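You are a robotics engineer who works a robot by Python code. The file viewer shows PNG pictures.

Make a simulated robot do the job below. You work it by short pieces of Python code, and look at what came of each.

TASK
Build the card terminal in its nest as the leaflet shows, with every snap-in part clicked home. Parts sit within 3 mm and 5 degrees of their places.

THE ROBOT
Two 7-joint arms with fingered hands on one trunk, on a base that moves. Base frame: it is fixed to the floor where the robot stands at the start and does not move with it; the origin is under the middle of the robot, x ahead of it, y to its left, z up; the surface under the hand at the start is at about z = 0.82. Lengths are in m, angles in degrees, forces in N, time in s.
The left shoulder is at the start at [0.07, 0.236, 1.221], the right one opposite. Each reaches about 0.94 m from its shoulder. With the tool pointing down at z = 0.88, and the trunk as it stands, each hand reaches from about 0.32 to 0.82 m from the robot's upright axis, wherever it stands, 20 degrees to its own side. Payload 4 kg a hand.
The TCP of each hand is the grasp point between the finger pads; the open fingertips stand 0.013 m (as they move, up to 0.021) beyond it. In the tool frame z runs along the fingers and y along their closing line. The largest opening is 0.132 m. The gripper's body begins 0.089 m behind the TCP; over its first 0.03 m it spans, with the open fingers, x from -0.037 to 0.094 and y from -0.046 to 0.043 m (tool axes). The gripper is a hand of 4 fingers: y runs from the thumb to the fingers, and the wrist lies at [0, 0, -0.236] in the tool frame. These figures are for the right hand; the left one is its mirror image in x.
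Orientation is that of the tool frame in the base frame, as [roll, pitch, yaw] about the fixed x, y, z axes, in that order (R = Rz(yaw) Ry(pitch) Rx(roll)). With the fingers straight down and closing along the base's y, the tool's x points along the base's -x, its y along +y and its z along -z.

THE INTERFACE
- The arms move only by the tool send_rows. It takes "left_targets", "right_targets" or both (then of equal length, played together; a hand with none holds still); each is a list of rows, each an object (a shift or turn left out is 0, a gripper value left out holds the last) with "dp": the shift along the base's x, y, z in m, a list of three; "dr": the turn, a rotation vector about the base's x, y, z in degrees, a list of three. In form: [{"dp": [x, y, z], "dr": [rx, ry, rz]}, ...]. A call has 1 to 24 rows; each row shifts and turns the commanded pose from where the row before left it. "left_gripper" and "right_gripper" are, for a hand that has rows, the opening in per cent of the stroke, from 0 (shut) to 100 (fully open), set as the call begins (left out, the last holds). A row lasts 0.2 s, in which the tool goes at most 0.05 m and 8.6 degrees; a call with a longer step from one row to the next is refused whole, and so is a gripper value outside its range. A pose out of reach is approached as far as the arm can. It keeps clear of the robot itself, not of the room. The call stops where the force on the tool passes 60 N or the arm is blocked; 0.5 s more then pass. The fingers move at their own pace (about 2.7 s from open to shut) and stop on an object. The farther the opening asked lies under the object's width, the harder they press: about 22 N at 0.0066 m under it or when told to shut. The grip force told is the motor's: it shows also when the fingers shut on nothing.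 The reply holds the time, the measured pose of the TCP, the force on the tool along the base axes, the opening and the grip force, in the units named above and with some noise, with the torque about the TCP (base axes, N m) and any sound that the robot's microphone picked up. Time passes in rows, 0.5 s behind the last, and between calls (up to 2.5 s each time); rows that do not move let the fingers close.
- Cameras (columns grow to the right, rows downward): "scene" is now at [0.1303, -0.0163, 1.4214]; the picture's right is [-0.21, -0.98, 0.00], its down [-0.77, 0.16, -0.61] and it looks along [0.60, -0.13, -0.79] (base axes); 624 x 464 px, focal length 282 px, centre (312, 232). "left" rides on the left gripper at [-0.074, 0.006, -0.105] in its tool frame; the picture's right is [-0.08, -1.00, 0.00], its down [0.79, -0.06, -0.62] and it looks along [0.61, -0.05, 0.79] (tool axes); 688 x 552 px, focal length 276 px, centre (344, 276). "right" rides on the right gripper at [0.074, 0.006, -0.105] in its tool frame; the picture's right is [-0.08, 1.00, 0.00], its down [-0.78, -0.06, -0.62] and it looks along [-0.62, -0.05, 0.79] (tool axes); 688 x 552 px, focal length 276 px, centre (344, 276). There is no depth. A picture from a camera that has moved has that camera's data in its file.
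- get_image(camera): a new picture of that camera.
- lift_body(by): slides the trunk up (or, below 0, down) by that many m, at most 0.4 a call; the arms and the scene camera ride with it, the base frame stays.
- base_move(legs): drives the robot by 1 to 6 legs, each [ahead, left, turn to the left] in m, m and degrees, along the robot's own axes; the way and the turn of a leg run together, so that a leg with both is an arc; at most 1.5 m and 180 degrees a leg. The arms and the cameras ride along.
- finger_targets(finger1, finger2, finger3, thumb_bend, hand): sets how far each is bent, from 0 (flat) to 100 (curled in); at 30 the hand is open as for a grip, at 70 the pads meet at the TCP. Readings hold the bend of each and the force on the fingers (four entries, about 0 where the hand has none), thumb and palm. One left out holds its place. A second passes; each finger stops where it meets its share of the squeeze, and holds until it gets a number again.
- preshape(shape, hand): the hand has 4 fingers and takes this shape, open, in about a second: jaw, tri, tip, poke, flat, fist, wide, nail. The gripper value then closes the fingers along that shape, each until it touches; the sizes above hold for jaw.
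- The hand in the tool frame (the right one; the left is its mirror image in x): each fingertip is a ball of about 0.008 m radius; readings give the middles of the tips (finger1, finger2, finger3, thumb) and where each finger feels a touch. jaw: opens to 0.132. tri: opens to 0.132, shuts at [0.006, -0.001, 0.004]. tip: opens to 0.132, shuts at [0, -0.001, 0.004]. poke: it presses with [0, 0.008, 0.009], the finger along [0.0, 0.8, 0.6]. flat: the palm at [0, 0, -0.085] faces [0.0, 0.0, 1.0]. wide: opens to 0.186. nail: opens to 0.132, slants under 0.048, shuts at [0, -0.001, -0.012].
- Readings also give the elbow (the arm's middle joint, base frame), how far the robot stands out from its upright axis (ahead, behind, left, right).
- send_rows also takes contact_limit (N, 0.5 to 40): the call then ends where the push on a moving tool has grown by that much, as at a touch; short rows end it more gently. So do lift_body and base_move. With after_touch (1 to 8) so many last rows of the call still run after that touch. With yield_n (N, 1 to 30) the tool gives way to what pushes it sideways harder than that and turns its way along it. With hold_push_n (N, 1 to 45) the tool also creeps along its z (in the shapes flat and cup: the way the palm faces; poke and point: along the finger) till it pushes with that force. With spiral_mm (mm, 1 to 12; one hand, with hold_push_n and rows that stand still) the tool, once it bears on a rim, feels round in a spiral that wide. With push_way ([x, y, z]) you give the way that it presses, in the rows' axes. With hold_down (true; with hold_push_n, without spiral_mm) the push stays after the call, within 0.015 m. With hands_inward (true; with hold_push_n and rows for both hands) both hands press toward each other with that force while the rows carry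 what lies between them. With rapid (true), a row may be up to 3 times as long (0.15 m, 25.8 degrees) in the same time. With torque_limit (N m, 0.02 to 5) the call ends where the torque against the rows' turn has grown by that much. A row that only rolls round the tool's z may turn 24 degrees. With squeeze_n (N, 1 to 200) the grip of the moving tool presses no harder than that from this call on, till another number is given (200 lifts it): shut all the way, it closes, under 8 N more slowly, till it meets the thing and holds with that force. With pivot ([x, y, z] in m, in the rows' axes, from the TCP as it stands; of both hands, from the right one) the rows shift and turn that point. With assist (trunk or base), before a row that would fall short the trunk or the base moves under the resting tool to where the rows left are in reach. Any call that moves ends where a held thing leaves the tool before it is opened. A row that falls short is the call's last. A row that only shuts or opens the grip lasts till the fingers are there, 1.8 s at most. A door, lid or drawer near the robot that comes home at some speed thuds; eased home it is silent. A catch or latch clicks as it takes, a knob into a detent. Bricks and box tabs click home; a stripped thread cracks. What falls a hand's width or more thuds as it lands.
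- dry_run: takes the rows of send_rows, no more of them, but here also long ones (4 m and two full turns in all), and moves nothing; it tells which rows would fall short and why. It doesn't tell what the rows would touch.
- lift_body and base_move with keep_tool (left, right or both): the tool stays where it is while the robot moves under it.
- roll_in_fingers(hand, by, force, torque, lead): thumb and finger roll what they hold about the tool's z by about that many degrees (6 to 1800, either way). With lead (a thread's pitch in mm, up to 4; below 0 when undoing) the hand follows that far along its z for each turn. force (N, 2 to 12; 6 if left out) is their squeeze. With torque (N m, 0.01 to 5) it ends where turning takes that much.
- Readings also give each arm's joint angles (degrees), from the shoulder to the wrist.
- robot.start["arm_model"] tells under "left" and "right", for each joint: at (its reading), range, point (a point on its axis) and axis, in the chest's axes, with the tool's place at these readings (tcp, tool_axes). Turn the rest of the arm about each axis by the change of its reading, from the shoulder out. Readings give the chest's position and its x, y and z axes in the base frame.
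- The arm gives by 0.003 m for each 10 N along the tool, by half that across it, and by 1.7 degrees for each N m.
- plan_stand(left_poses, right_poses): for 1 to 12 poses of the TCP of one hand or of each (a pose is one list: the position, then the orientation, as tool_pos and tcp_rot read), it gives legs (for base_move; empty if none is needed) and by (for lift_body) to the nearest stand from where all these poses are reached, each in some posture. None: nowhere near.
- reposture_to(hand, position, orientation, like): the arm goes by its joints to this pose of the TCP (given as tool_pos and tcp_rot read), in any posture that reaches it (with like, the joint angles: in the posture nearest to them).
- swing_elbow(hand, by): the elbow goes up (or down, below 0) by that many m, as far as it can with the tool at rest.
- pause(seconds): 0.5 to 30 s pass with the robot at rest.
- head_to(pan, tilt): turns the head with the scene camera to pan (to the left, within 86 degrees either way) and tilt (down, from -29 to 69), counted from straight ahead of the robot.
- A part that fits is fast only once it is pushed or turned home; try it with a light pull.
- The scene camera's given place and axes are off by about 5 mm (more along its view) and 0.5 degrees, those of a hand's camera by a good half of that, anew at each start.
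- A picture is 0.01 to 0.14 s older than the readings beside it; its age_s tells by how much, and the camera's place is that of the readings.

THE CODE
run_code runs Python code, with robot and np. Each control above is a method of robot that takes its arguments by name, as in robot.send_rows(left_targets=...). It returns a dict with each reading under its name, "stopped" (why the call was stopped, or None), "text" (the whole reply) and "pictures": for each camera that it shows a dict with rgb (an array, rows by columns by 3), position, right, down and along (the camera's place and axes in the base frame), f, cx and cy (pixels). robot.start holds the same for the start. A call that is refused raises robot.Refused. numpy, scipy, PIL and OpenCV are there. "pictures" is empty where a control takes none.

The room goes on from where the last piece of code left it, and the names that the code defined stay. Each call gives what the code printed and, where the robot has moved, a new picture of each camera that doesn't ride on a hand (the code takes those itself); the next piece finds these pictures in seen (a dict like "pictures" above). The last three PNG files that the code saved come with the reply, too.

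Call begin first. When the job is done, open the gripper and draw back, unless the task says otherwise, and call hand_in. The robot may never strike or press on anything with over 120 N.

Request:
begin()

```text
The code runs in /workdir/runs/start0.
time: 0.0
left_tool_pos: [0.4582, 0.1577, 1.1206]
left_tcp_rot: [-180.0, -0.1, 180.0]
left_wrist_force: [0.2, 0.0, 0.3]
left_wrist_torque: [0.03, -0.02, 0.01]
left_grip_width: 0.1315
left_gripper_force: 0.1
left_shape: jaw
left_bend: [30.0, 30.0, 30.0, 30.0]
left_finger forces: [0.1, 0.0, 0.0, 0.0, 0.1, 0.0]
left_fingertips: [[-0.0227, 0.0739, 0.0054], [0.0002, 0.0732, 0.0052], [0.0237, 0.0741, 0.0051], [0.0, -0.0763, 0.0046]]
left_joint angles: [134.6, 33.7, -108.2, 112.5, -83.7, 36.4, -105.1]
left_elbow: [0.2945, 0.4037, 1.4273]
right_tool_pos: [0.5318, -0.2675, 1.1538]
right_tcp_rot: [179.9, 0.0, 180.0]
right_wrist_force: [0.2, 0.3, -0.1]
right_wrist_torque: [-0.02, 0.02, 0.0]
right_grip_width: 0.1319
right_gripper_force: 0.1
right_shape: jaw
right_bend: [30.0, 30.0, 30.0, 30.0]
right_finger forces: [0.1, 0.0, 0.1, 0.0, 0.1, 0.0]
right_fingertips: [[0.0228, 0.0728, 0.0048], [0.0003, 0.0748, 0.0056], [-0.0222, 0.0739, 0.0046], [-0.0007, -0.0743, 0.0035]]
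right_joint angles: [-36.8, 146.3, 51.1, 93.9, -83.7, 41.4, 47.4]
right_elbow: [0.268, -0.4086, 1.4504]
trunk travel left (down, up): [-0.7, 0.24]
robot x, y, heading: [-0.0013, -0.0026, -0.1]
stands out: [0.586, 0.288, 0.477, 0.493]
chest position: [0.0046, -0.0009, 1.2217]
chest axes: [[1.0, 0.0, -0.0034], [0.0, 1.0, 0.0002], [0.0034, -0.0002, 1.0]]
head pan, tilt: [-12.0, 52.1]
at 0 s; pictures: scene
```

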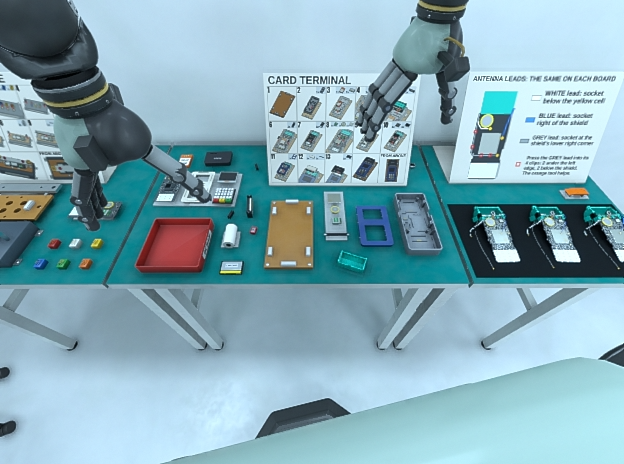

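```python
from PIL import Image
import os
print(os.getcwd())
print(robot.start.keys())
def save(p,name,scale=1):
    im=Image.fromarray(np.asarray(p['rgb']).astype(np.uint8))
    if scale!=1: im=im.resize((int(im.width*scale),int(im.height*scale)),Image.LANCZOS)
    im.save(name)
for c in ['left','right','scene']:
    r=robot.get_image(camera=c)
    p=r['pictures'][c]
    print({k:v for k,v in p.items() if k!='rgb'})
    save(p,c+'.png',2)
print(r['text'])
print(robot.start['arm_model'])
```

```text
/workdir/runs/start0
dict_keys(['stopped', 'text', 'time', 'left_tool_pos', 'left_tcp_rot', 'left_wrist_force', 'left_wrist_torque', 'left_grip_width', 'left_gripper_force', 'left_shape', 'left_bend', 'left_finger forces', 'left_fingertips', 'left_joint angles', 'left_elbow', 'right_tool_pos', 'right_tcp_rot', 'right_wrist_force', 'right_wrist_torque', 'right_grip_width', 'right_gripper_force', 'right_shape', 'right_bend', 'right_finger forces', 'right_fingertips', 'right_joint angles', 'right_elbow', 'trunk travel left (down, up)', 'robot x, y, heading', 'stands out', 'chest position', 'chest axes', 'head pan, tilt', 'pictures', 'arm_model'])
{'position': array([0.5308, 0.1637, 1.2258]), 'right': array([ 7.81e-02, -9.97e-01, -2.00e-04]), 'down': array([-0.7836, -0.0616,  0.6182]), 'along': array([-0.6163, -0.0482, -0.786 ]), 'f': 276.1, 'cx': 344.0, 'cy': 276.0, 'age_s': 0.039}
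{'position': array([ 0.4566, -0.2625,  1.2592]), 'right': array([0.0776, 0.997 , 0.0036]), 'down': array([ 0.7831, -0.0633,  0.6186]), 'along': array([ 0.617 , -0.0452, -0.7857]), 'f': 276.1, 'cx': 344.0, 'cy': 276.0, 'age_s': 0.036}
{'position': array([ 0.1303, -0.0163,  1.4214]), 'right': array([-2.078e-01, -9.782e-01,  5.000e-04]), 'down': array([-0.7744,  0.1642, -0.6111]), 'along': array([ 0.5976, -0.1274, -0.7916]), 'f': 282.1, 'cx': 312.0, 'cy': 232.0, 'age_s': 0.032}
taken
{'left': {'at': [134.57, 33.71, -108.25, 112.51, -83.69, 36.41, -105.14], 'range': [[-66.0, 170.0], [-23.0, 147.0], [-147.0, 147.0], [2.0, 144.0], [-84.0, 84.0], [-115.0, 115.0], [-172.0, 172.0]], 'point': [[0.0659, 0.1625, 0.0005], [0.0659, 0.2358, 0.0005], [0.1274, 0.2936, 0.0615], [0.2897, 0.4038, 0.2086], [0.4046, 0.1464, 0.2031], [0.4499, 0.1586, 0.1402], [0.4502, 0.1585, 0.0852]], 'axis': [[0.0, -1.0, 0.0002], [-0.7041, 0.0002, 0.7101], [-0.5907, -0.5551, -0.5856], [0.5453, 0.2603, -0.7968], [-0.7733, -0.2104, -0.5981], [-0.2614, 0.9652, -0.0016], [-0.0057, 0.0001, 1.0]], 'slides': [False, False, False, False, False, False, False], 'tcp': [0.4513, 0.1585, -0.0962], 'tool_axes': [[-1.0, -0.0003, -0.0057], [-0.0003, 1.0, -0.0001], [0.0057, -0.0001, -1.0]]}, 'right': {'at': [-36.81, 146.31, 51.09, 93.86, -83.75, 41.35, 47.43], 'range': [[-66.0, 170.0], [-23.0, 147.0], [-147.0, 147.0], [2.0, 144.0], [-84.0, 84.0], [-115.0, 115.0], [-172.0, 172.0]], 'point': [[0.0659, -0.162, 0.0005], [0.0659, -0.2352, 0.0006], [0.1176, -0.293, 0.0702], [0.2621, -0.4075, 0.2317], [0.4828, -0.2321, 0.232], [0.5215, -0.267, 0.1734], [0.5221, -0.2669, 0.1184]], 'axis': [[0.0, -1.0, 0.0002], [-0.8027, 0.0001, 0.5964], [0.4962, -0.5545, 0.668], [-0.4168, 0.5228, 0.7436], [0.5464, -0.5096, 0.6646], [0.6767, 0.7362,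 0.0082], [0.0094, 0.0025, -1.0]], 'slides': [False, False, False, False, False, False, False], 'tcp': [0.5238, -0.2664, -0.0629], 'tool_axes': [[-1.0, 0.0004, -0.0094], [0.0004, 1.0, 0.0025], [0.0094, 0.0025, -1.0]]}}
at 0 s; pictures: left.png, right.png, scene.png
```

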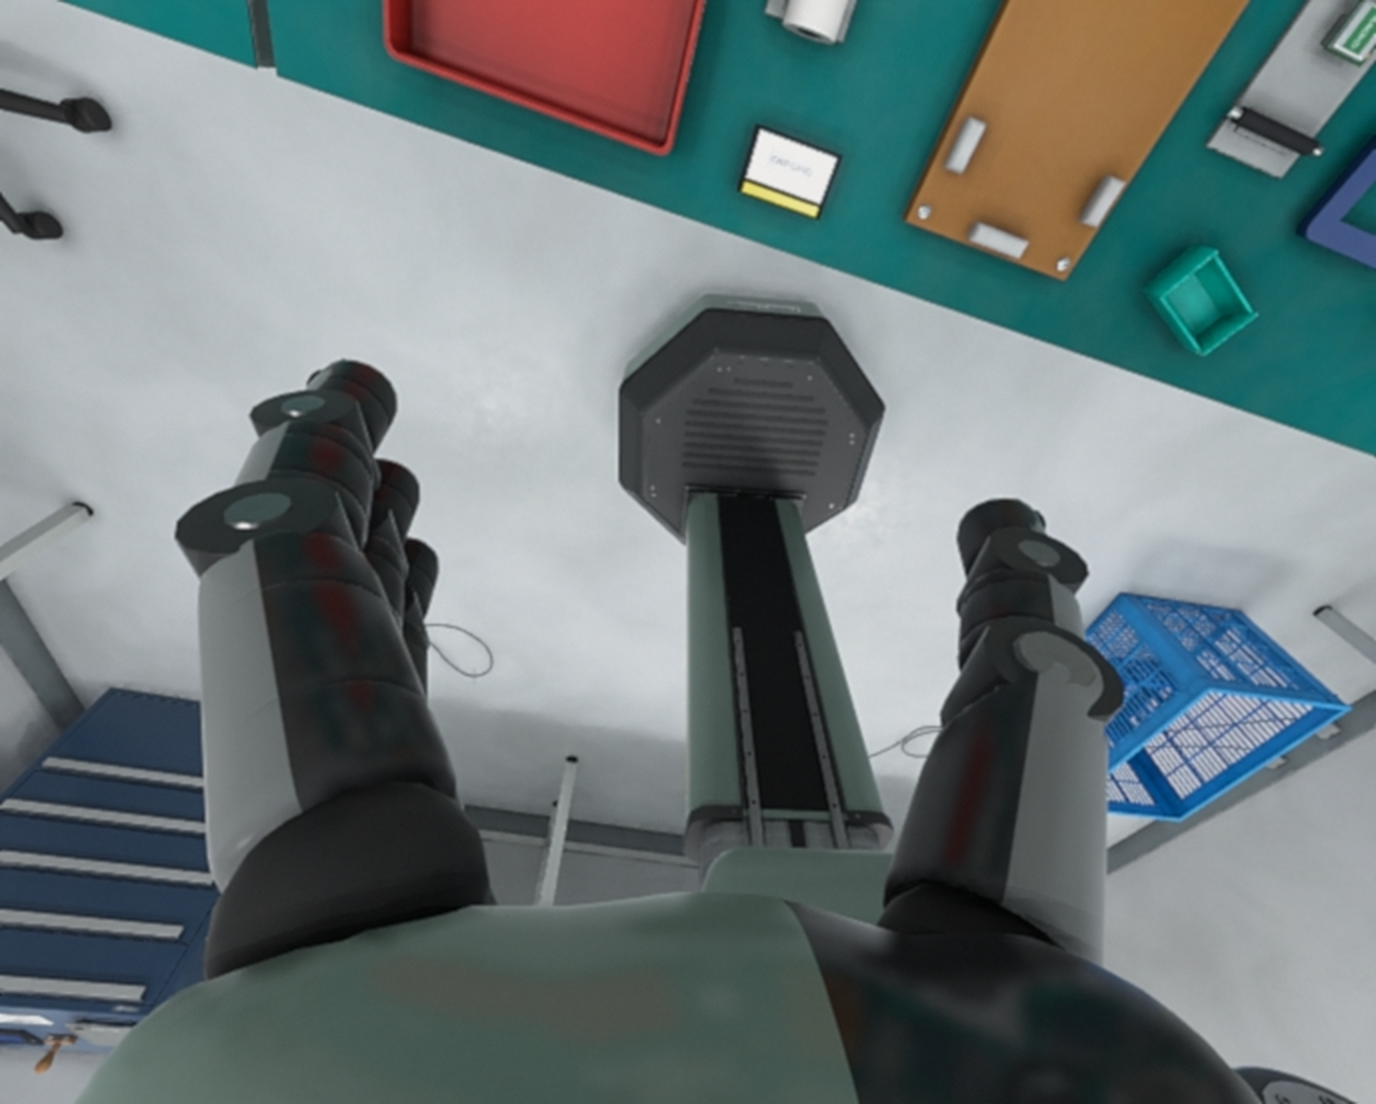

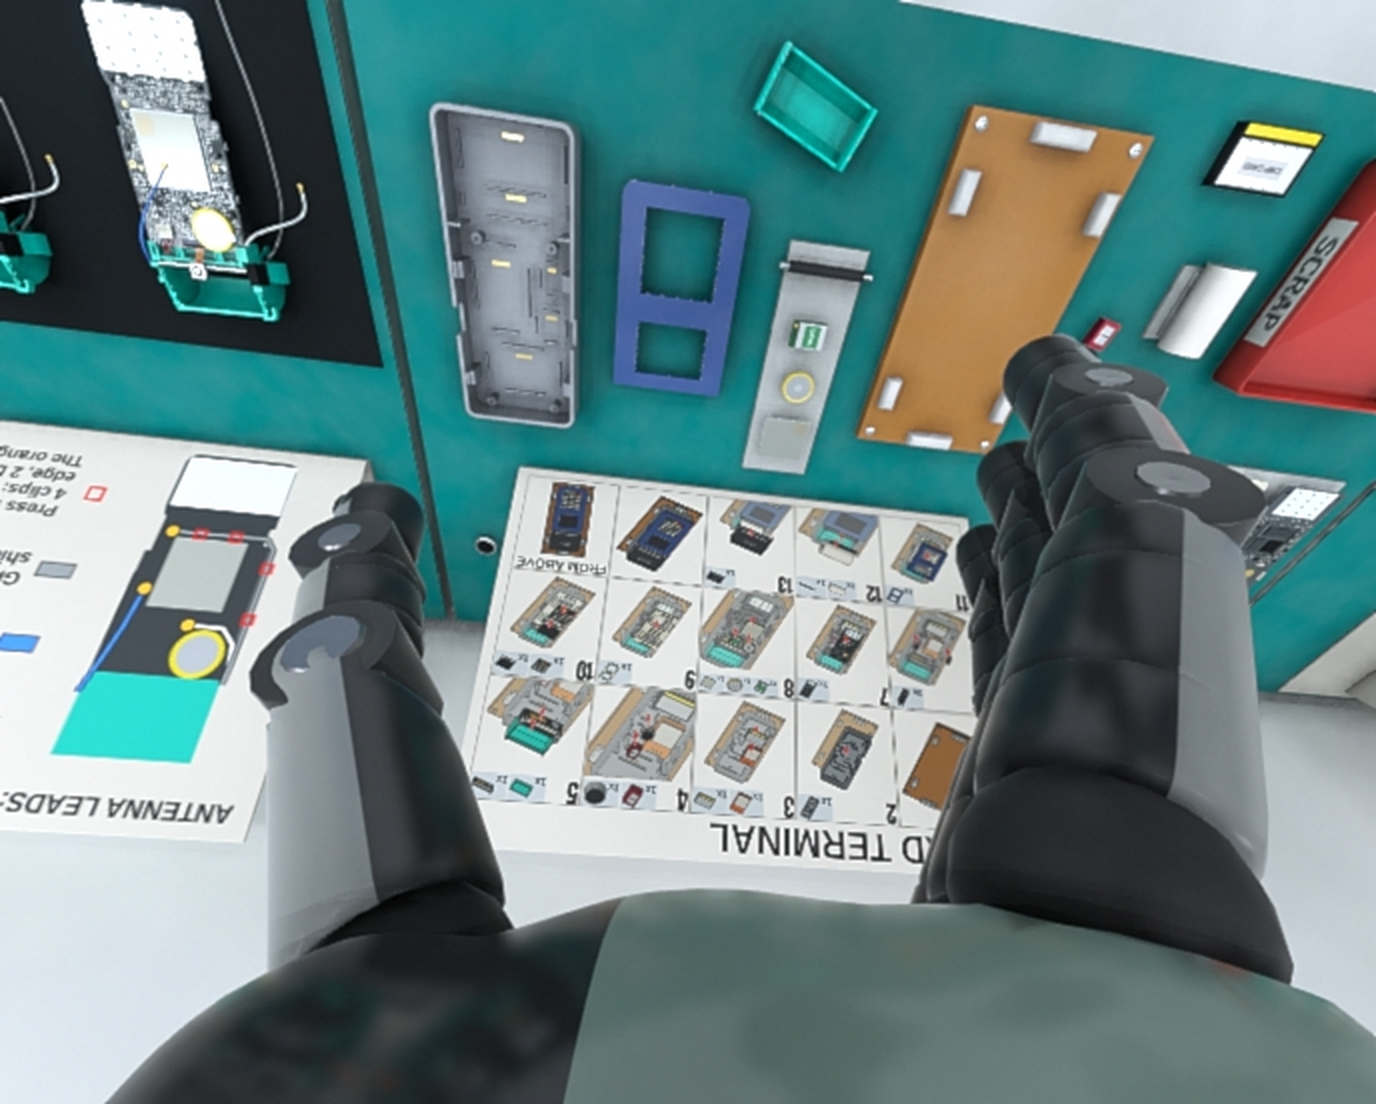

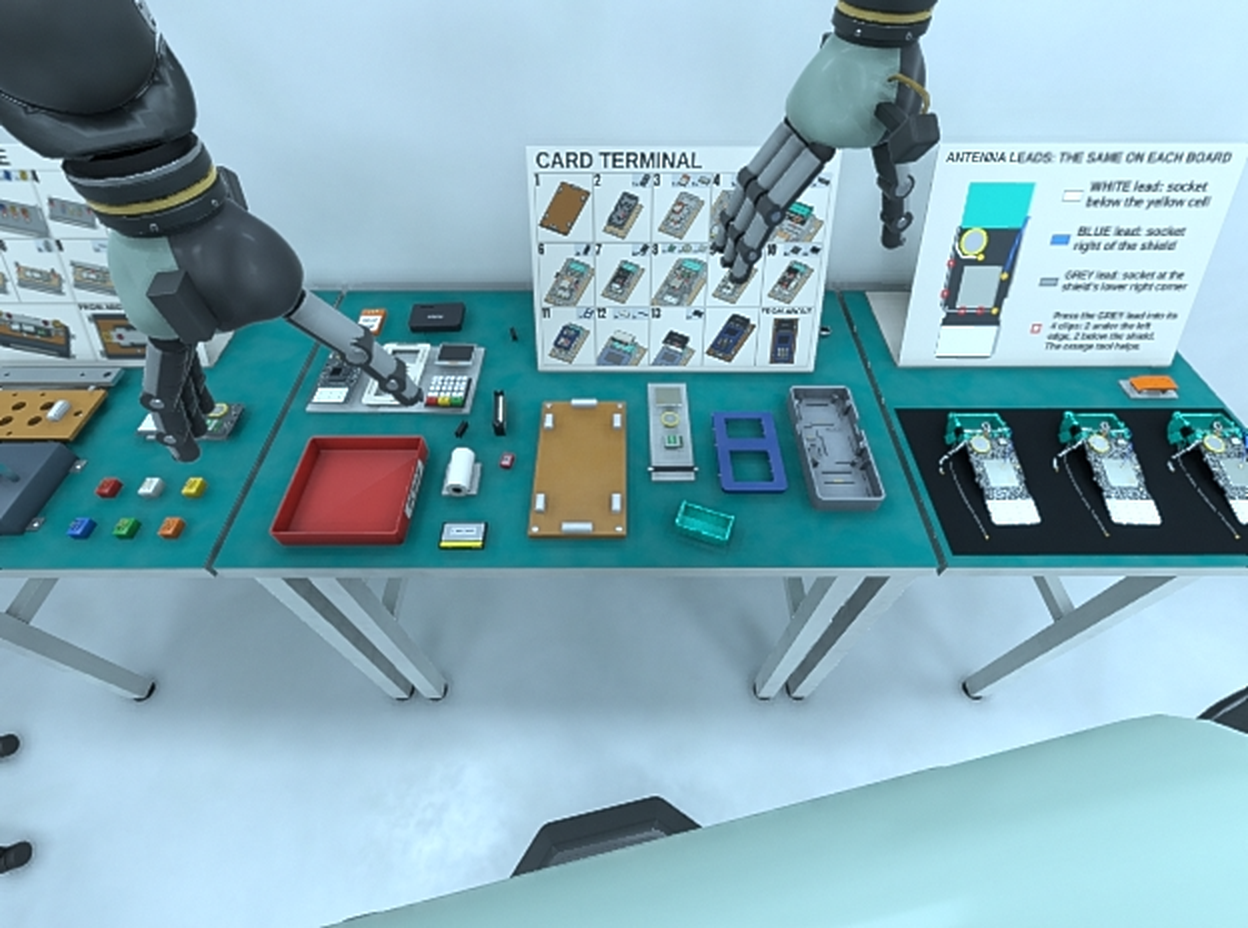

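```python
lib = r'''
import numpy as np, cv2
from PIL import Image, ImageDraw
from scipy.spatial.transform import Rotation as Rot
np.set_printoptions(precision=4,suppress=True,linewidth=160)
def Rm(rpy): return Rot.from_euler('xyz',rpy,degrees=True).as_matrix()
def rpy(R): return Rot.from_matrix(R).as_euler('xyz',degrees=True)
def Rz(a): return Rot.from_euler('z',a,degrees=True).as_matrix()
def Rx(a): return Rot.from_euler('x',a,degrees=True).as_matrix()
def Ry(a): return Rot.from_euler('y',a,degrees=True).as_matrix()
def ray(p,u,v):
    d=np.array(p['along'])+np.array(p['right'])*(u-p['cx'])/p['f']+np.array(p['down'])*(v-p['cy'])/p['f']
    return d/np.linalg.norm(d)
def bp(p,u,v,z=0.82):
    d=ray(p,u,v); o=np.array(p['position']); return o+d*(z-o[2])/d[2]
def proj(p,X):
    X=np.asarray(X,float); d=X-np.array(p['position'])
    w=d@np.array(p['along'])
    return np.stack([p['cx']+p['f']*(d@np.array(p['right']))/w, p['cy']+p['f']*(d@np.array(p['down']))/w],-1)
def tri(obs):
    A=np.zeros((3,3));b=np.zeros(3)
    for p,u,v in obs:
        d=ray(p,u,v);M=np.eye(3)-np.outer(d,d);A+=M;b+=M@np.array(p['position'])
    X=np.linalg.solve(A,b)
    return X,[proj(p,X)-[u,v] for p,u,v in obs]
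def save(p,name,scale=1,box=None,rot=0):
    a=p['rgb'] if isinstance(p,dict) else p
    im=Image.fromarray(np.asarray(a).astype(np.uint8))
    if box is not None: im=im.crop(box)
    if scale!=1: im=im.resize((int(im.width*scale),int(im.height*scale)),Image.BICUBIC)
    if rot: im=im.rotate(rot,expand=True)
    im.save(name)
'''
open('lib.py','w').write(lib)
exec(lib)
S0=robot.get_image(camera='scene')['pictures']['scene']
R0=robot.get_image(camera='right')['pictures']['right']
L0=robot.get_image(camera='left')['pictures']['left']
for n,(u,v) in dict(nestFL=(528,535),nestFR=(628,535),nestBR=(627,401),nestBL=(541,401),leafBL=(538,370),leafBR=(813,370),tabL=(215,568),tabR=(938,568),tabBL=(345,290),tabBR=(835,290)).items():
    print(n,bp(S0,u/2,v/2))
print(tri([(S0,527/2,146/2),(S0,527/2,146/2+0.01)]) if 0 else '')
print(tri([(S0,813/2,370/2),(R0,520/2,467/2)]))
print(tri([(S0,628/2,535/2),(R0,973/2,106/2),(L0,1067/2,278/2)]))
print(tri([(S0,528/2,535/2),(R0,1153/2,136/2),(L0,907/2,218/2)]))
print(tri([(S0,841/2,146/2),(R0,455/2,850/2)]))
```

```text
nestFL [0.5011 0.025  0.82  ]
nestFR [ 0.4756 -0.095   0.82  ]
nestBR [ 0.6981 -0.1418  0.82  ]
nestBL [ 0.7244 -0.0178  0.82  ]
leafBL [ 0.7914 -0.0212  0.82  ]
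leafBR [ 0.7033 -0.437   0.82  ]
tabL [0.5328 0.3906 0.82  ]
tabR [ 0.356  -0.4431  0.82  ]
tabBL [1.0664 0.2884 0.82  ]
tabBR [ 0.8871 -0.5588  0.82  ]

(array([ 0.68  , -0.4212,  0.8438]), [array([0.3713, 0.1168]), array([0.5855, 0.315 ])])
(array([ 0.4669, -0.0908,  0.833 ]), [array([-0.9071,  0.6632]), array([-1.3324,  2.3301]), array([1.0974, 1.3776])])
(array([0.4913, 0.025 , 0.8331]), [array([-0.2789,  0.7068]), array([-0.9469,  3.1189]), array([0.4229, 1.8256])])
(array([ 0.7851, -0.4256,  1.113 ]), [array([-0.1374,  0.723 ]), array([-0.4319,  1.4821])])
at 0 s; pictures: none, as the robot has not moved
```

```python
lib2 = r'''
TA=-12.0
BT=Rz(TA)   # base <- table
TB=BT.T
D0=np.diag([-1.,1.,-1.])
def down(yaw=0,tilt=0,roll=0):
    # tilt>0: fingers point toward +x of yawed frame (away from right cam); roll about yawed x
    return Rz(yaw)@Ry(-tilt)@Rx(roll)@D0
last={}
def upd(r):
    for k,v in r.items():
        if k not in('pictures',): last[k]=v
    return r
def pose(h):
    return TB@np.array(last[h+'_tool_pos']), TB@Rm(last[h+'_tcp_rot'])
def force(h): return TB@np.array(last[h+'_wrist_force'])
def yawof(R):
    M=R@D0.T
    return rpy(M)
def toT(p):
    q=dict(p)
    for k in('position','right','down','along'): q[k]=TB@np.array(p[k])
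    q['rgb']=np.asarray(p['rgb']).copy()
    return q
def pic(c,n=1):
    ps=[]
    for i in range(n):
        r=robot.get_image(camera=c); upd(r); ps.append(toT(r['pictures'][c]))
    q=ps[-1]
    if n>1:
        q['rgb']=np.mean([x['rgb'].astype(float) for x in ps],0).round().astype(np.uint8)
        for k in('position','right','down','along'): q[k]=np.mean([x[k] for x in ps],0)
    if c!='scene': q['tcp']=pose(c)
    return q
def mkrows(p0,R0,p1,R1,step=0.04,rstep=7.5,nmin=1):
    dp=BT@(np.array(p1)-p0); rv=BT@Rot.from_matrix(R1@R0.T).as_rotvec(degrees=True)
    n=int(max(nmin,np.ceil(np.linalg.norm(dp)/step),np.ceil(np.linalg.norm(rv)/rstep)))
    return [{'dp':(dp/n).tolist(),'dr':(rv/n).tolist()} for _ in range(n)]
def st(h):
    p,R=pose(h)
    print(h,'t=%.1f'%last['time'],'pos',p,'rot',yawof(R).round(1),'F',force(h).round(1),'w',last[h+'_grip_width'],'gf',last[h+'_gripper_force'],'stop',last.get('stopped'))
def extra(r):
    t=r['text']
    out=[l for l in t.split('\n') if not any(l.startswith(s) for s in('left_','right_','time','trunk travel','robot x','stands out','chest','head pan'))]
    s=' | '.join(o for o in out if o.strip())
    if s: print('   >>',s)
def send(h,rows,grip=None,**kw):
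    a={h+'_targets':rows}
    if grip is not None: a[h+'_gripper']=float(grip)
    r=robot.send_rows(**a,**kw); upd(r); extra(r); return r
def goto(h,p=None,R=None,step=0.04,rstep=7.5,grip=None,quiet=False,nmin=1,**kw):
    p0,R0=pose(h)
    if p is None:p=p0
    if R is None:R=R0
    rows=mkrows(p0,R0,p,R,step,rstep,nmin)
    for i in range(0,len(rows),24):
        r=send(h,rows[i:i+24],grip,**kw)
        if r['stopped']: break
    if not quiet: st(h)
    return r
def rel(h,d,step=0.04,grip=None,quiet=False,**kw):
    rows=mkrows(np.zeros(3),np.eye(3),np.array(d,float),np.eye(3),step)
    for i in range(0,len(rows),24):
        r=send(h,rows[i:i+24],grip,**kw)
        if r['stopped']: break
    if not quiet: st(h)
    return r
def dry(h,*ways):
    p0,R0=pose(h); rows=[]
    for p,R in ways:
        rows+=mkrows(p0,R0,p,R,1.0,80); p0,R0=np.array(p),R
    r=robot.dry_run(**{h+'_targets':rows}); print(r['text']); return r
'''
open('lib2.py','w').write(lib2)
exec(lib2)
upd(robot.start)
st('left');st('right')
S0=toT(S0);R0=toT(R0);L0=toT(L0)
print(tri([(S0,813/2,370/2),(R0,520/2,467/2)]))
print(tri([(S0,841/2,146/2),(R0,455/2,850/2)]))
for n,(u,v) in dict(nestFL=(528,535),nestFR=(628,535),nestBR=(627,401),nestBL=(541,401),leafBL=(538,370),leafBR=(813,370),tabL=(215,568),tabR=(938,568),tabBL=(345,290),tabBR=(835,290),card=(370,320),cover=(437,315),scrapFL=(273,540),casing=(840,450)).items():
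    print(n,bp(S0,u/2,v/2,0.83))
dry('right',([0.68,-0.1,1.1],down(0,40)),([0.72,-0.05,1.0],down(0,50)),([0.72,0.1,1.0],down(0,50)))
```

```text
left t=0.0 pos [0.4154 0.2495 1.1206] rot [-0.   0.1 12. ] F [0.2 0.  0.3] w 0.1315 gf 0.1 stop None
right t=0.0 pos [ 0.5758 -0.1511  1.1538] rot [ 0.1  0.  12. ] F [ 0.1  0.3 -0.1] w 0.1319 gf 0.1 stop None
(array([ 0.7527, -0.2707,  0.8438]), [array([0.3713, 0.1168]), array([0.5855, 0.315 ])])
(array([ 0.8565, -0.2531,  1.113 ]), [array([-0.1374,  0.723 ]), array([-0.4319,  1.4821])])
nestFL [0.479  0.1267 0.83  ]
nestFR [0.4791 0.006  0.83  ]
nestBR [0.7027 0.0065 0.83  ]
nestBL [0.7026 0.1311 0.83  ]
leafBL [0.7677 0.1416 0.83  ]
leafBR [ 0.768  -0.2764  0.83  ]
tabL [0.4349 0.4848 0.83  ]
tabR [ 0.4352 -0.3533  0.83  ]
tabBL [0.969  0.4956 0.83  ]
tabBR [ 0.9697 -0.3559  0.83  ]
card [0.887  0.4296 0.83  ]
cover [0.9002 0.3219 0.83  ]
scrapFL [0.472  0.4317 0.83  ]
casing [ 0.6114 -0.2808  0.83  ]
right hand would fall short: row 2, 3 (row 2: joint 1, 2 at its end (1 is at the shoulder); short by 0.016 m and 1.0 degrees; another posture of the arm reaches the last pose; with assist the robot looks for a place from which the rows are in reach)
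right fingertips at the last pose, as now bent (base frame): [[0.728, 0.024, 0.98], [0.743, 0.021, 0.997], [0.757, 0.017, 1.015], [0.711, -0.125, 0.998]]
at 0 s; pictures: scene
```

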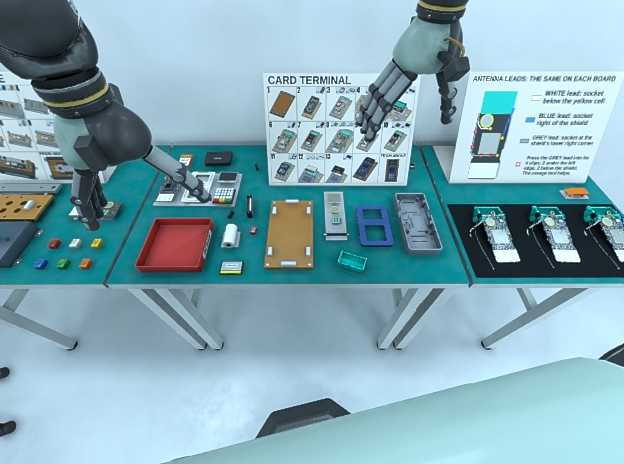

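```python
lib3 = r'''
from scipy.optimize import least_squares
AM=robot.start['arm_model']
def fk(h,q,full=False):
    m=AM[h]; R=np.eye(3); t=np.zeros(3); pts=[]
    for i in range(7):
        a=np.array(m['axis'][i]); a=a/np.linalg.norm(a); p=np.array(m['point'][i])
        pts.append(R@p+t)
        Ri=Rot.from_rotvec(a*np.radians(q[i]-m['at'][i])).as_matrix()
        t=R@(p-Ri@p)+t; R=R@Ri
    P=R@np.array(m['tcp'])+t; Rt=R@np.array(m['tool_axes']).T
    return (P,Rt,pts) if full else (P,Rt)
def chest():
    return TB@np.array(last['chest position']), TB@np.array(last['chest axes']).T
def ik(h,p,R,q0=None,ch=None,w=0.02):
    c,C=ch if ch is not None else chest()
    pl=C.T@(np.array(p)-c); Rl=C.T@R
    rg=np.array(AM[h]['range']); mid=rg.mean(1); half=(rg[:,1]-rg[:,0])/2
    if q0 is None:q0=last[h+'_joint angles']
    def f(q):
        P,Rt=fk(h,q)
        return np.r_[(P-pl)*100,Rot.from_matrix(Rt@Rl.T).as_rotvec()*20,w*((q-mid)/half)**3]
    s=least_squares(f,np.clip(q0,rg[:,0]+.5,rg[:,1]-.5),bounds=(rg[:,0],rg[:,1]),max_nfev=80)
    P,Rt,pts=fk(h,s.x,True)
    err=np.linalg.norm(P-pl)+0.1*np.linalg.norm(Rot.from_matrix(Rt@Rl.T).as_rotvec())
    marg=np.min(np.minimum(s.x-rg[:,0],rg[:,1]-s.x))
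    return s.x,err,marg,C@pts[3]+c
def repo(h,p,R,like=None):
    a=dict(hand=h,position=(BT@np.array(p)).tolist(),orientation=rpy(BT@R).tolist())
    if like is not None:a['like']=[float(x) for x in like]
    r=robot.reposture_to(**a); upd(r); extra(r); st(h); print(last[h+'_joint angles']); return r
'''
open('lib3.py','w').write(lib3)
exec(lib3)
for h in('left','right'):
    print(fk(h,[0,0,0,0,0,0,0],True))
    print(fk(h,[0,0,0,90,0,0,0],True))
rng=np.random.default_rng(0)
for h,p,R in [('right',[0.6,0.0,0.87],down(0)),('right',[0.6,0.0,0.87],down(90)),('right',[0.6,0.0,0.87],down(-90)),('right',[0.72,0.05,1.0],down(0,50)),('left',[0.6,0.1,0.87],down(180))]:
    print(h,p,yawof(R))
    sols=[]
    for k in range(8):
        rg=np.array(AM[h]['range'])
        q,e,m,el=ik(h,p,R,rng.uniform(rg[:,0],rg[:,1]))
        if e<0.003: print('  ',q.round(0),round(m),el)
```

```text
(array([ 0.0691,  0.2356, -0.9419]), array([[-0.    ,  1.    ,  0.0034],
       [ 1.    ,  0.    , -0.0002],
       [-0.0002,  0.0034, -1.    ]]), [array([0.0659, 0.1625, 0.0005]), array([0.0659, 0.2358, 0.0005]), array([ 0.0663,  0.2358, -0.1037]), array([ 0.0985,  0.2357, -0.3467]), array([ 0.068 ,  0.2356, -0.627 ]), array([ 0.0682,  0.2356, -0.7055]), array([ 0.0685,  0.2357, -0.7605])])
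(array([ 0.6936,  0.2358, -0.3761]), array([[-0.0001, -0.0034,  1.    ],
       [ 1.    ,  0.0002,  0.0001],
       [-0.0002,  1.    ,  0.0034]]), [array([0.0659, 0.1625, 0.0005]), array([0.0659, 0.2358, 0.0005]), array([ 0.0663,  0.2358, -0.1037]), array([ 0.0985,  0.2357, -0.3467]), array([ 0.3787,  0.2357, -0.3772]), array([ 0.4572,  0.2357, -0.377 ]), array([ 0.5122,  0.2358, -0.3767])])
(array([ 0.0691, -0.2354, -0.9416]), array([[-0.    ,  1.    ,  0.0036],
       [ 1.    ,  0.    , -0.0003],
       [-0.0003,  0.0036, -1.    ]]), [array([ 0.0659, -0.162 ,  0.0005]), array([ 0.0658, -0.2352,  0.0006]), array([ 0.0662, -0.2352, -0.1036]), array([ 0.0984, -0.2353, -0.3466]), array([ 0.068 , -0.2353, -0.6269]), array([ 0.0682, -0.2353, -0.7053]), array([ 0.0684, -0.2353, -0.7603])])
(array([ 0.6934, -0.2352, -0.3759]), array([[-0.    , -0.0036,  1.    ],
       [ 1.    ,  0.0002,  0.    ],
       [-0.0002,  1.    ,  0.0036]]), [array([ 0.0659, -0.162 ,  0.0005]), array([ 0.0658, -0.2352,  0.0006]), array([ 0.0662, -0.2352, -0.1036]), array([ 0.0984, -0.2353, -0.3466]), array([ 0.3786, -0.2352, -0.377 ]), array([ 0.4571, -0.2352, -0.3767]), array([ 0.5121, -0.2352, -0.3766])])
right [0.6, 0.0, 0.87] [0. 0. 0.]
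   [ 103.   18. -120.   83.  -66.   16.   77.] 18 [ 0.4607 -0.2293  1.2848]
right [0.6, 0.0, 0.87] [ 0.  0. 90.]
   [  99.   20. -113.   82.  -72.   11.  -16.] 12 [ 0.4635 -0.2368  1.264 ]
right [0.6, 0.0, 0.87] [  0.   0. -90.]
   [ 100.   20. -115.   82.  -70.   12.  164.] 8 [ 0.4631 -0.2356  1.2681]
right [0.72, 0.05, 1.0] [  0. -50.   0.]
   [ 102.   18. -107.   92.  -73.  -39.   85.] 11 [ 0.4607 -0.2232  1.2861]
   [ 106.   17. -112.   93.  -70.  -36.   87.] 14 [ 0.4571 -0.2167  1.3033]
left [0.6, 0.1, 0.87] [  0.   0. 180.]
   [  96.   -5. -113.   56.  -73.   18.   51.] 11 [0.3677 0.2565 1.2473]
   [  99.   -6. -120.   58.  -68.   24.   55.] 16 [0.3664 0.2528 1.2622]
   [  42.  -14.  -29.   71.   21. -115.  -91.] 0 [0.2774 0.1963 0.9915]
at 0 s; pictures: none, as the robot has not moved
```

```python
r=upd(robot.lift_body(by=0.12)); extra(r); st('right'); st('left')
tp=[0.50,-0.22,1.12]
q,e,m,el=ik('right',tp,down(0),[103,18,-120,83,-66,16,77]); print(q,e,m,el)
try:
    repo('right',tp,down(0),q)
except robot.Refused as ex: print('refused',ex)
```

```text
right t=2.0 pos [ 0.5768 -0.1505  1.2724] rot [ 0.1  0.  12. ] F [-0.8 -1.   0.8] w 0.1319 gf 0.0 stop None
left t=2.0 pos [0.4155 0.2501 1.2401] rot [-0.   0.2 12. ] F [-0.6 -0.   0.1] w 0.1315 gf 0.1 stop None
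[ 135.6195   56.2652 -130.7564  121.3013  -77.0103   19.5939   70.5096] 2.1127415897639363e-07 6.9896856348666745 [ 0.3362 -0.4517  1.4791]
right t=9.7 pos [ 0.4998 -0.2202  1.1193] rot [0.3 0.1 0.2] F [ 0.3 -0.3 -0.8] w 0.1319 gf 0.0 stop None
[136.6, 56.5, -131.3, 121.9, -76.7, 19.9, 70.6]
at 10 s; pictures: scene
```

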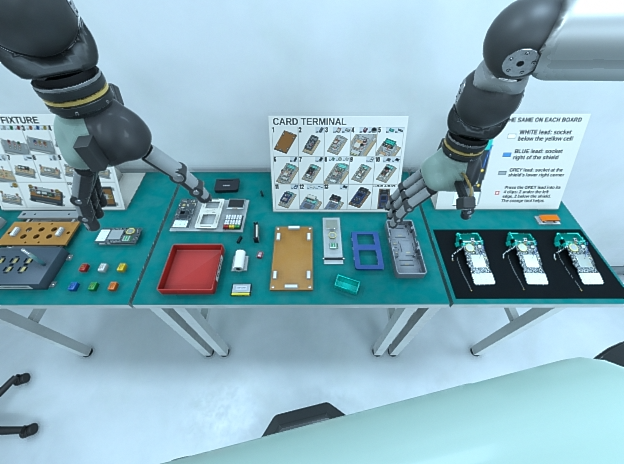

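```python
r=upd(robot.preshape(shape='wide',hand='right'))
R=down(0,45)
goto('right',[0.64,-0.065,0.99],R)
A1=pic('right',3); save(A1,'a.png',2,rot=180)
goto('right',[0.66,-0.14,1.0],R)
A2=pic('right',3); save(A2,'b.png',2,rot=180)
print(A1['position'],A2['position'])
```

```text
>> right joints allow a turn about the tool's z of: [90.0, -270.0]
right t=12.9 pos [ 0.6394 -0.0636  0.9906] rot [  0.2 -45.2  -0.6] F [ 0.7 -0.7  0.4] w 0.186 gf 0.1 stop None
   >> right joints allow a turn about the tool's z of: [110.0, -250.0]
right t=13.8 pos [ 0.6608 -0.142   1.0009] rot [ -0.3 -45.2   0.4] F [ 0.1 -0.9  0.3] w 0.186 gf 0.1 stop None
[ 0.5141 -0.0577  1.0127] [ 0.5333 -0.1362  1.0226]
at 14 s; pictures: scene, a.png, b.png
```

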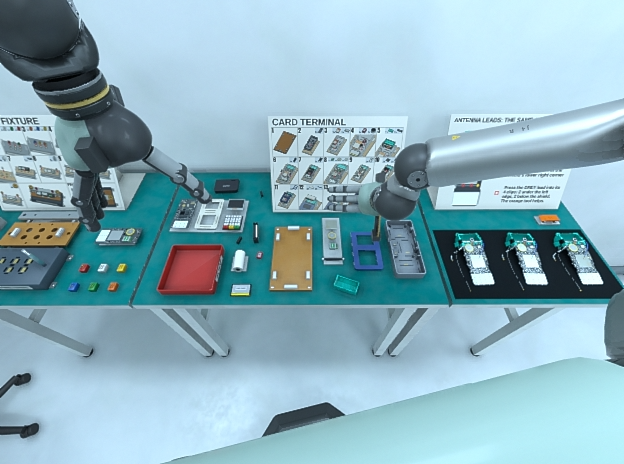

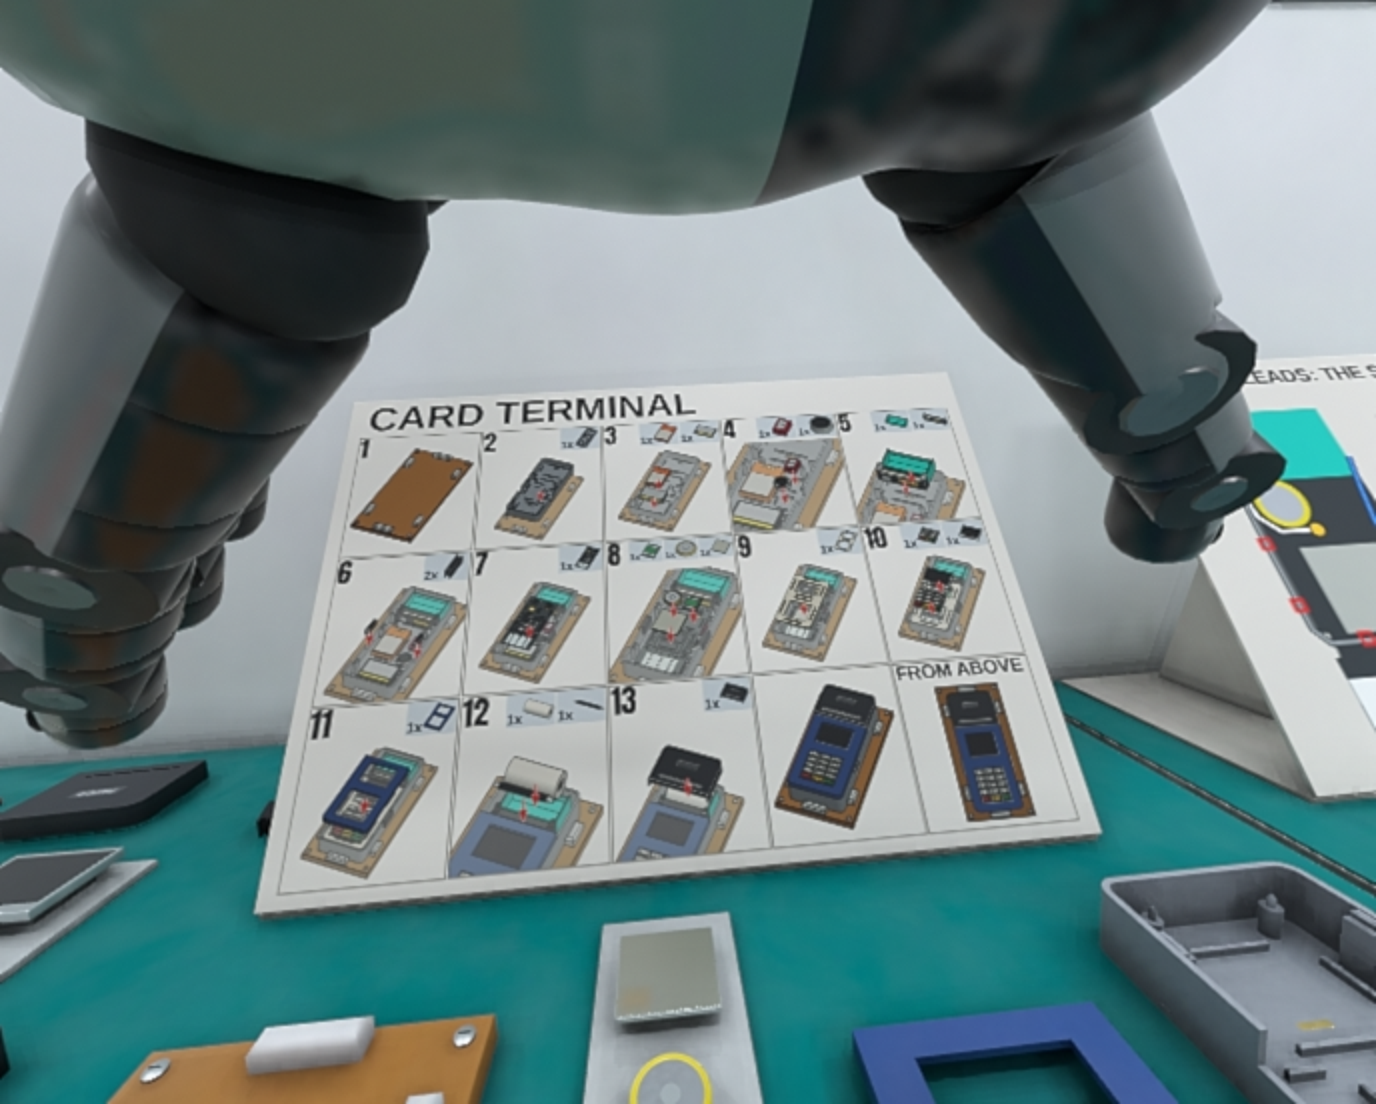

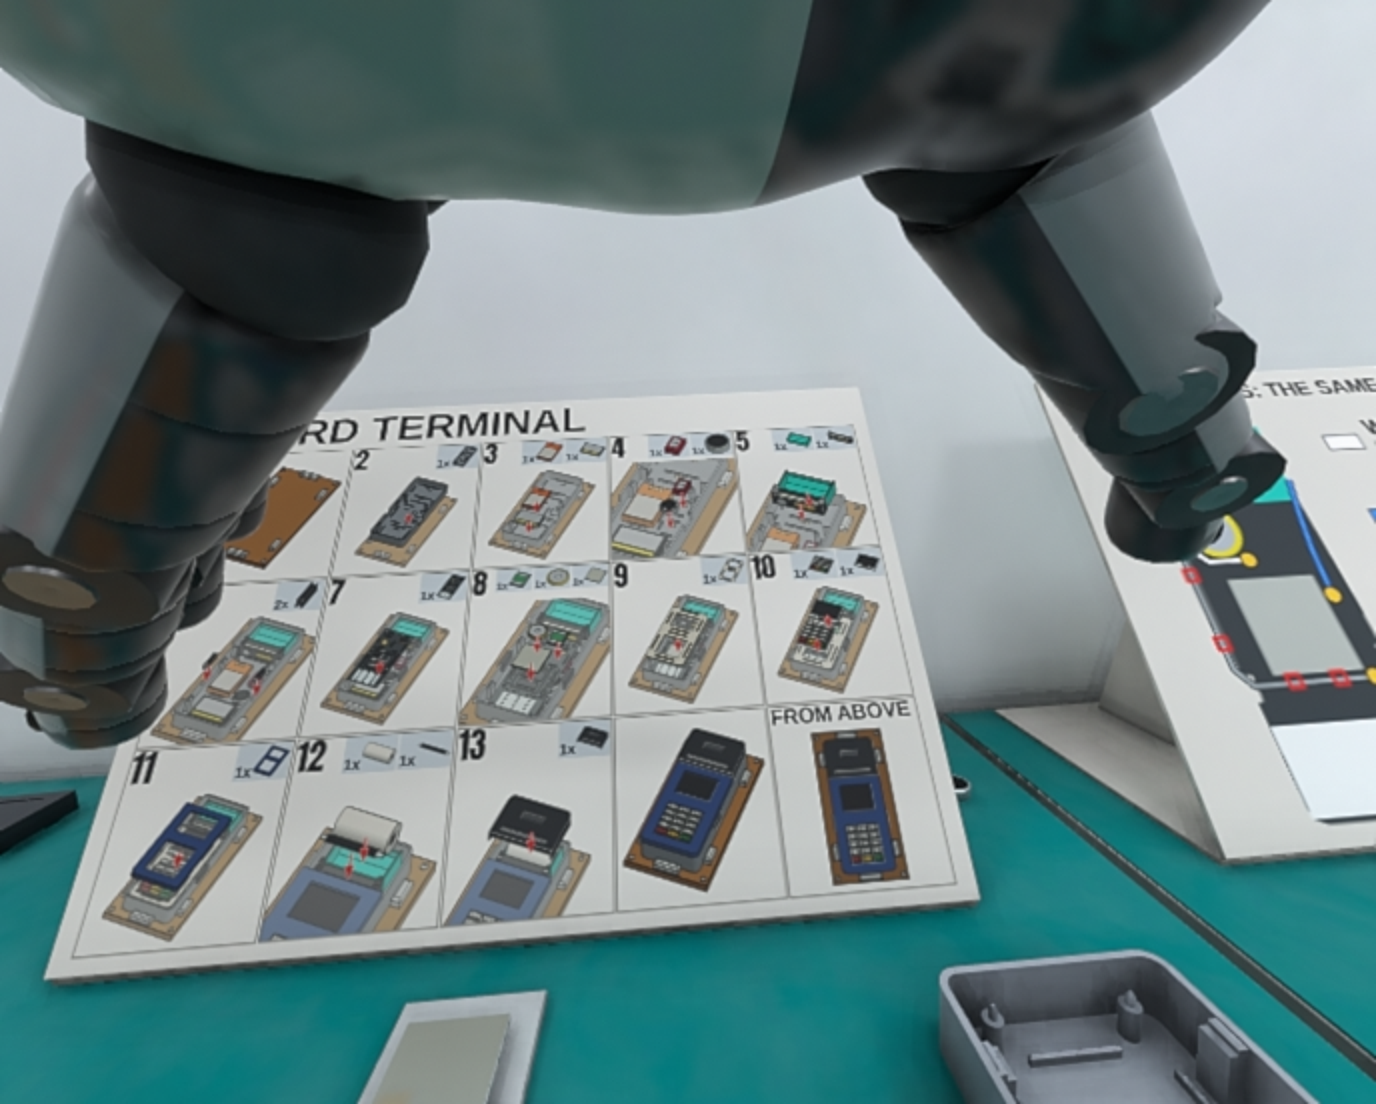

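```python
def un(u,v,s=2): return 688-u/s-0.5, 552-v/s-0.5
S1=pic('scene')
BL=tri([(A1,*un(255,912)),(A2,*un(45,977)),(S0,538/2,370/2)]);print(BL)
BR=tri([(A1,*un(1101,832)),(A2,*un(980,899)),(S0,813/2,370/2),(R0,520/2,467/2)]);print(BR)
TR=tri([(A1,*un(947,373)),(A2,*un(857,388)),(S0,841/2,146/2)]);print(TR)
TL=tri([(A1,*un(353,402)),(S0,527/2,146/2)]);print(TL)
```

```text
(array([0.7661, 0.1421, 0.8258]), [array([-0.2397,  1.8447]), array([-2.721 ,  3.9678]), array([-0.0506,  1.389 ])])
(array([ 0.7661, -0.2766,  0.8241]), [array([0.0113, 1.2589]), array([0.2391, 3.6881]), array([-0.3069,  1.868 ]), array([0.1897, 1.0013])])
(array([ 0.927 , -0.2804,  1.0838]), [array([ 1.7199, -0.2008]), array([-0.4371,  0.488 ]), array([0.5856, 0.3862])])
(array([0.9223, 0.1428, 1.0845]), [array([-2.3757,  1.1677]), array([-1.0276,  0.8246])])
at 14 s; pictures: none, as the robot has not moved
```

```python
import time
LO=np.array([0.766,0.1425,0.825]); LX=np.array([0,-1.,0]); LY=np.array([0.159,0,0.259]); LY/=np.linalg.norm(LY); LN=np.cross(LX,LY); print(LN)
def rect(p,O,X,Y,w,h,res):
    nx,ny=int(w/res),int(h/res)
    a,b=np.meshgrid((np.arange(nx)+.5)*res,(np.arange(ny)+.5)*res)
    P=O+a[...,None]*X+b[...,None]*Y
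    uv=proj(p,P).astype(np.float32)
    return cv2.remap(p['rgb'],uv[...,0]-0.5,uv[...,1]-0.5,cv2.INTER_CUBIC)
cells={}
def cellc(r,c): return LO+LX*(0.01+0.08*(c+.5))+LY*(0.01+0.0855*(2-r+.5))
def scan(r,c,cl=0.022):
    C=cellc(r,c)
    goto('right',C+LY*0.04+LN*cl,down(0,58.5),step=0.025,quiet=True)
    robot.pause(seconds=0.5)
    p=pic('right',5); cells[(r,c)]=p; st('right')
    return p
def cellimg(r,c,res=0.00012):
    return rect(cells[(r,c)],cellc(r,c)-LX*0.046+LY*0.05,LX,-LY,0.092,0.1,res)
C=cellc(0,4)
goto('right',C+LY*0.04+LN*0.08,down(0,58.5))
for c in (4,3): scan(0,c)
save(np.hstack([cellimg(0,3),cellimg(0,4)]),'a.png')
save(cells[(0,3)],'b.png',1.5,rot=180)
```

```text
[-0.8522  0.      0.5232]
   >> right joints allow a turn about the tool's z of: [310.0, -220.0]
right t=15.6 pos [ 0.8387 -0.2262  1.0895] rot [  0.1 -58.   -0.2] F [-0.8  0.2  0.5] w 0.186 gf 0.1 stop None
   >> right joints allow a turn about the tool's z of: [320.0, -220.0]
right t=16.8 pos [ 0.8825 -0.2277  1.0612] rot [  0.  -58.7  -0.1] F [-0.3  0.4 -0.3] w 0.186 gf 0.1 stop None
   >> right joints allow a turn about the tool's z of: [300.0, -230.0]
right t=19.2 pos [ 0.8842 -0.147   1.0616] rot [ -0.2 -58.6   0. ] F [0.3 1.1 0.2] w 0.186 gf 0.0 stop None
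at 20 s; pictures: scene, a.png, b.png
```

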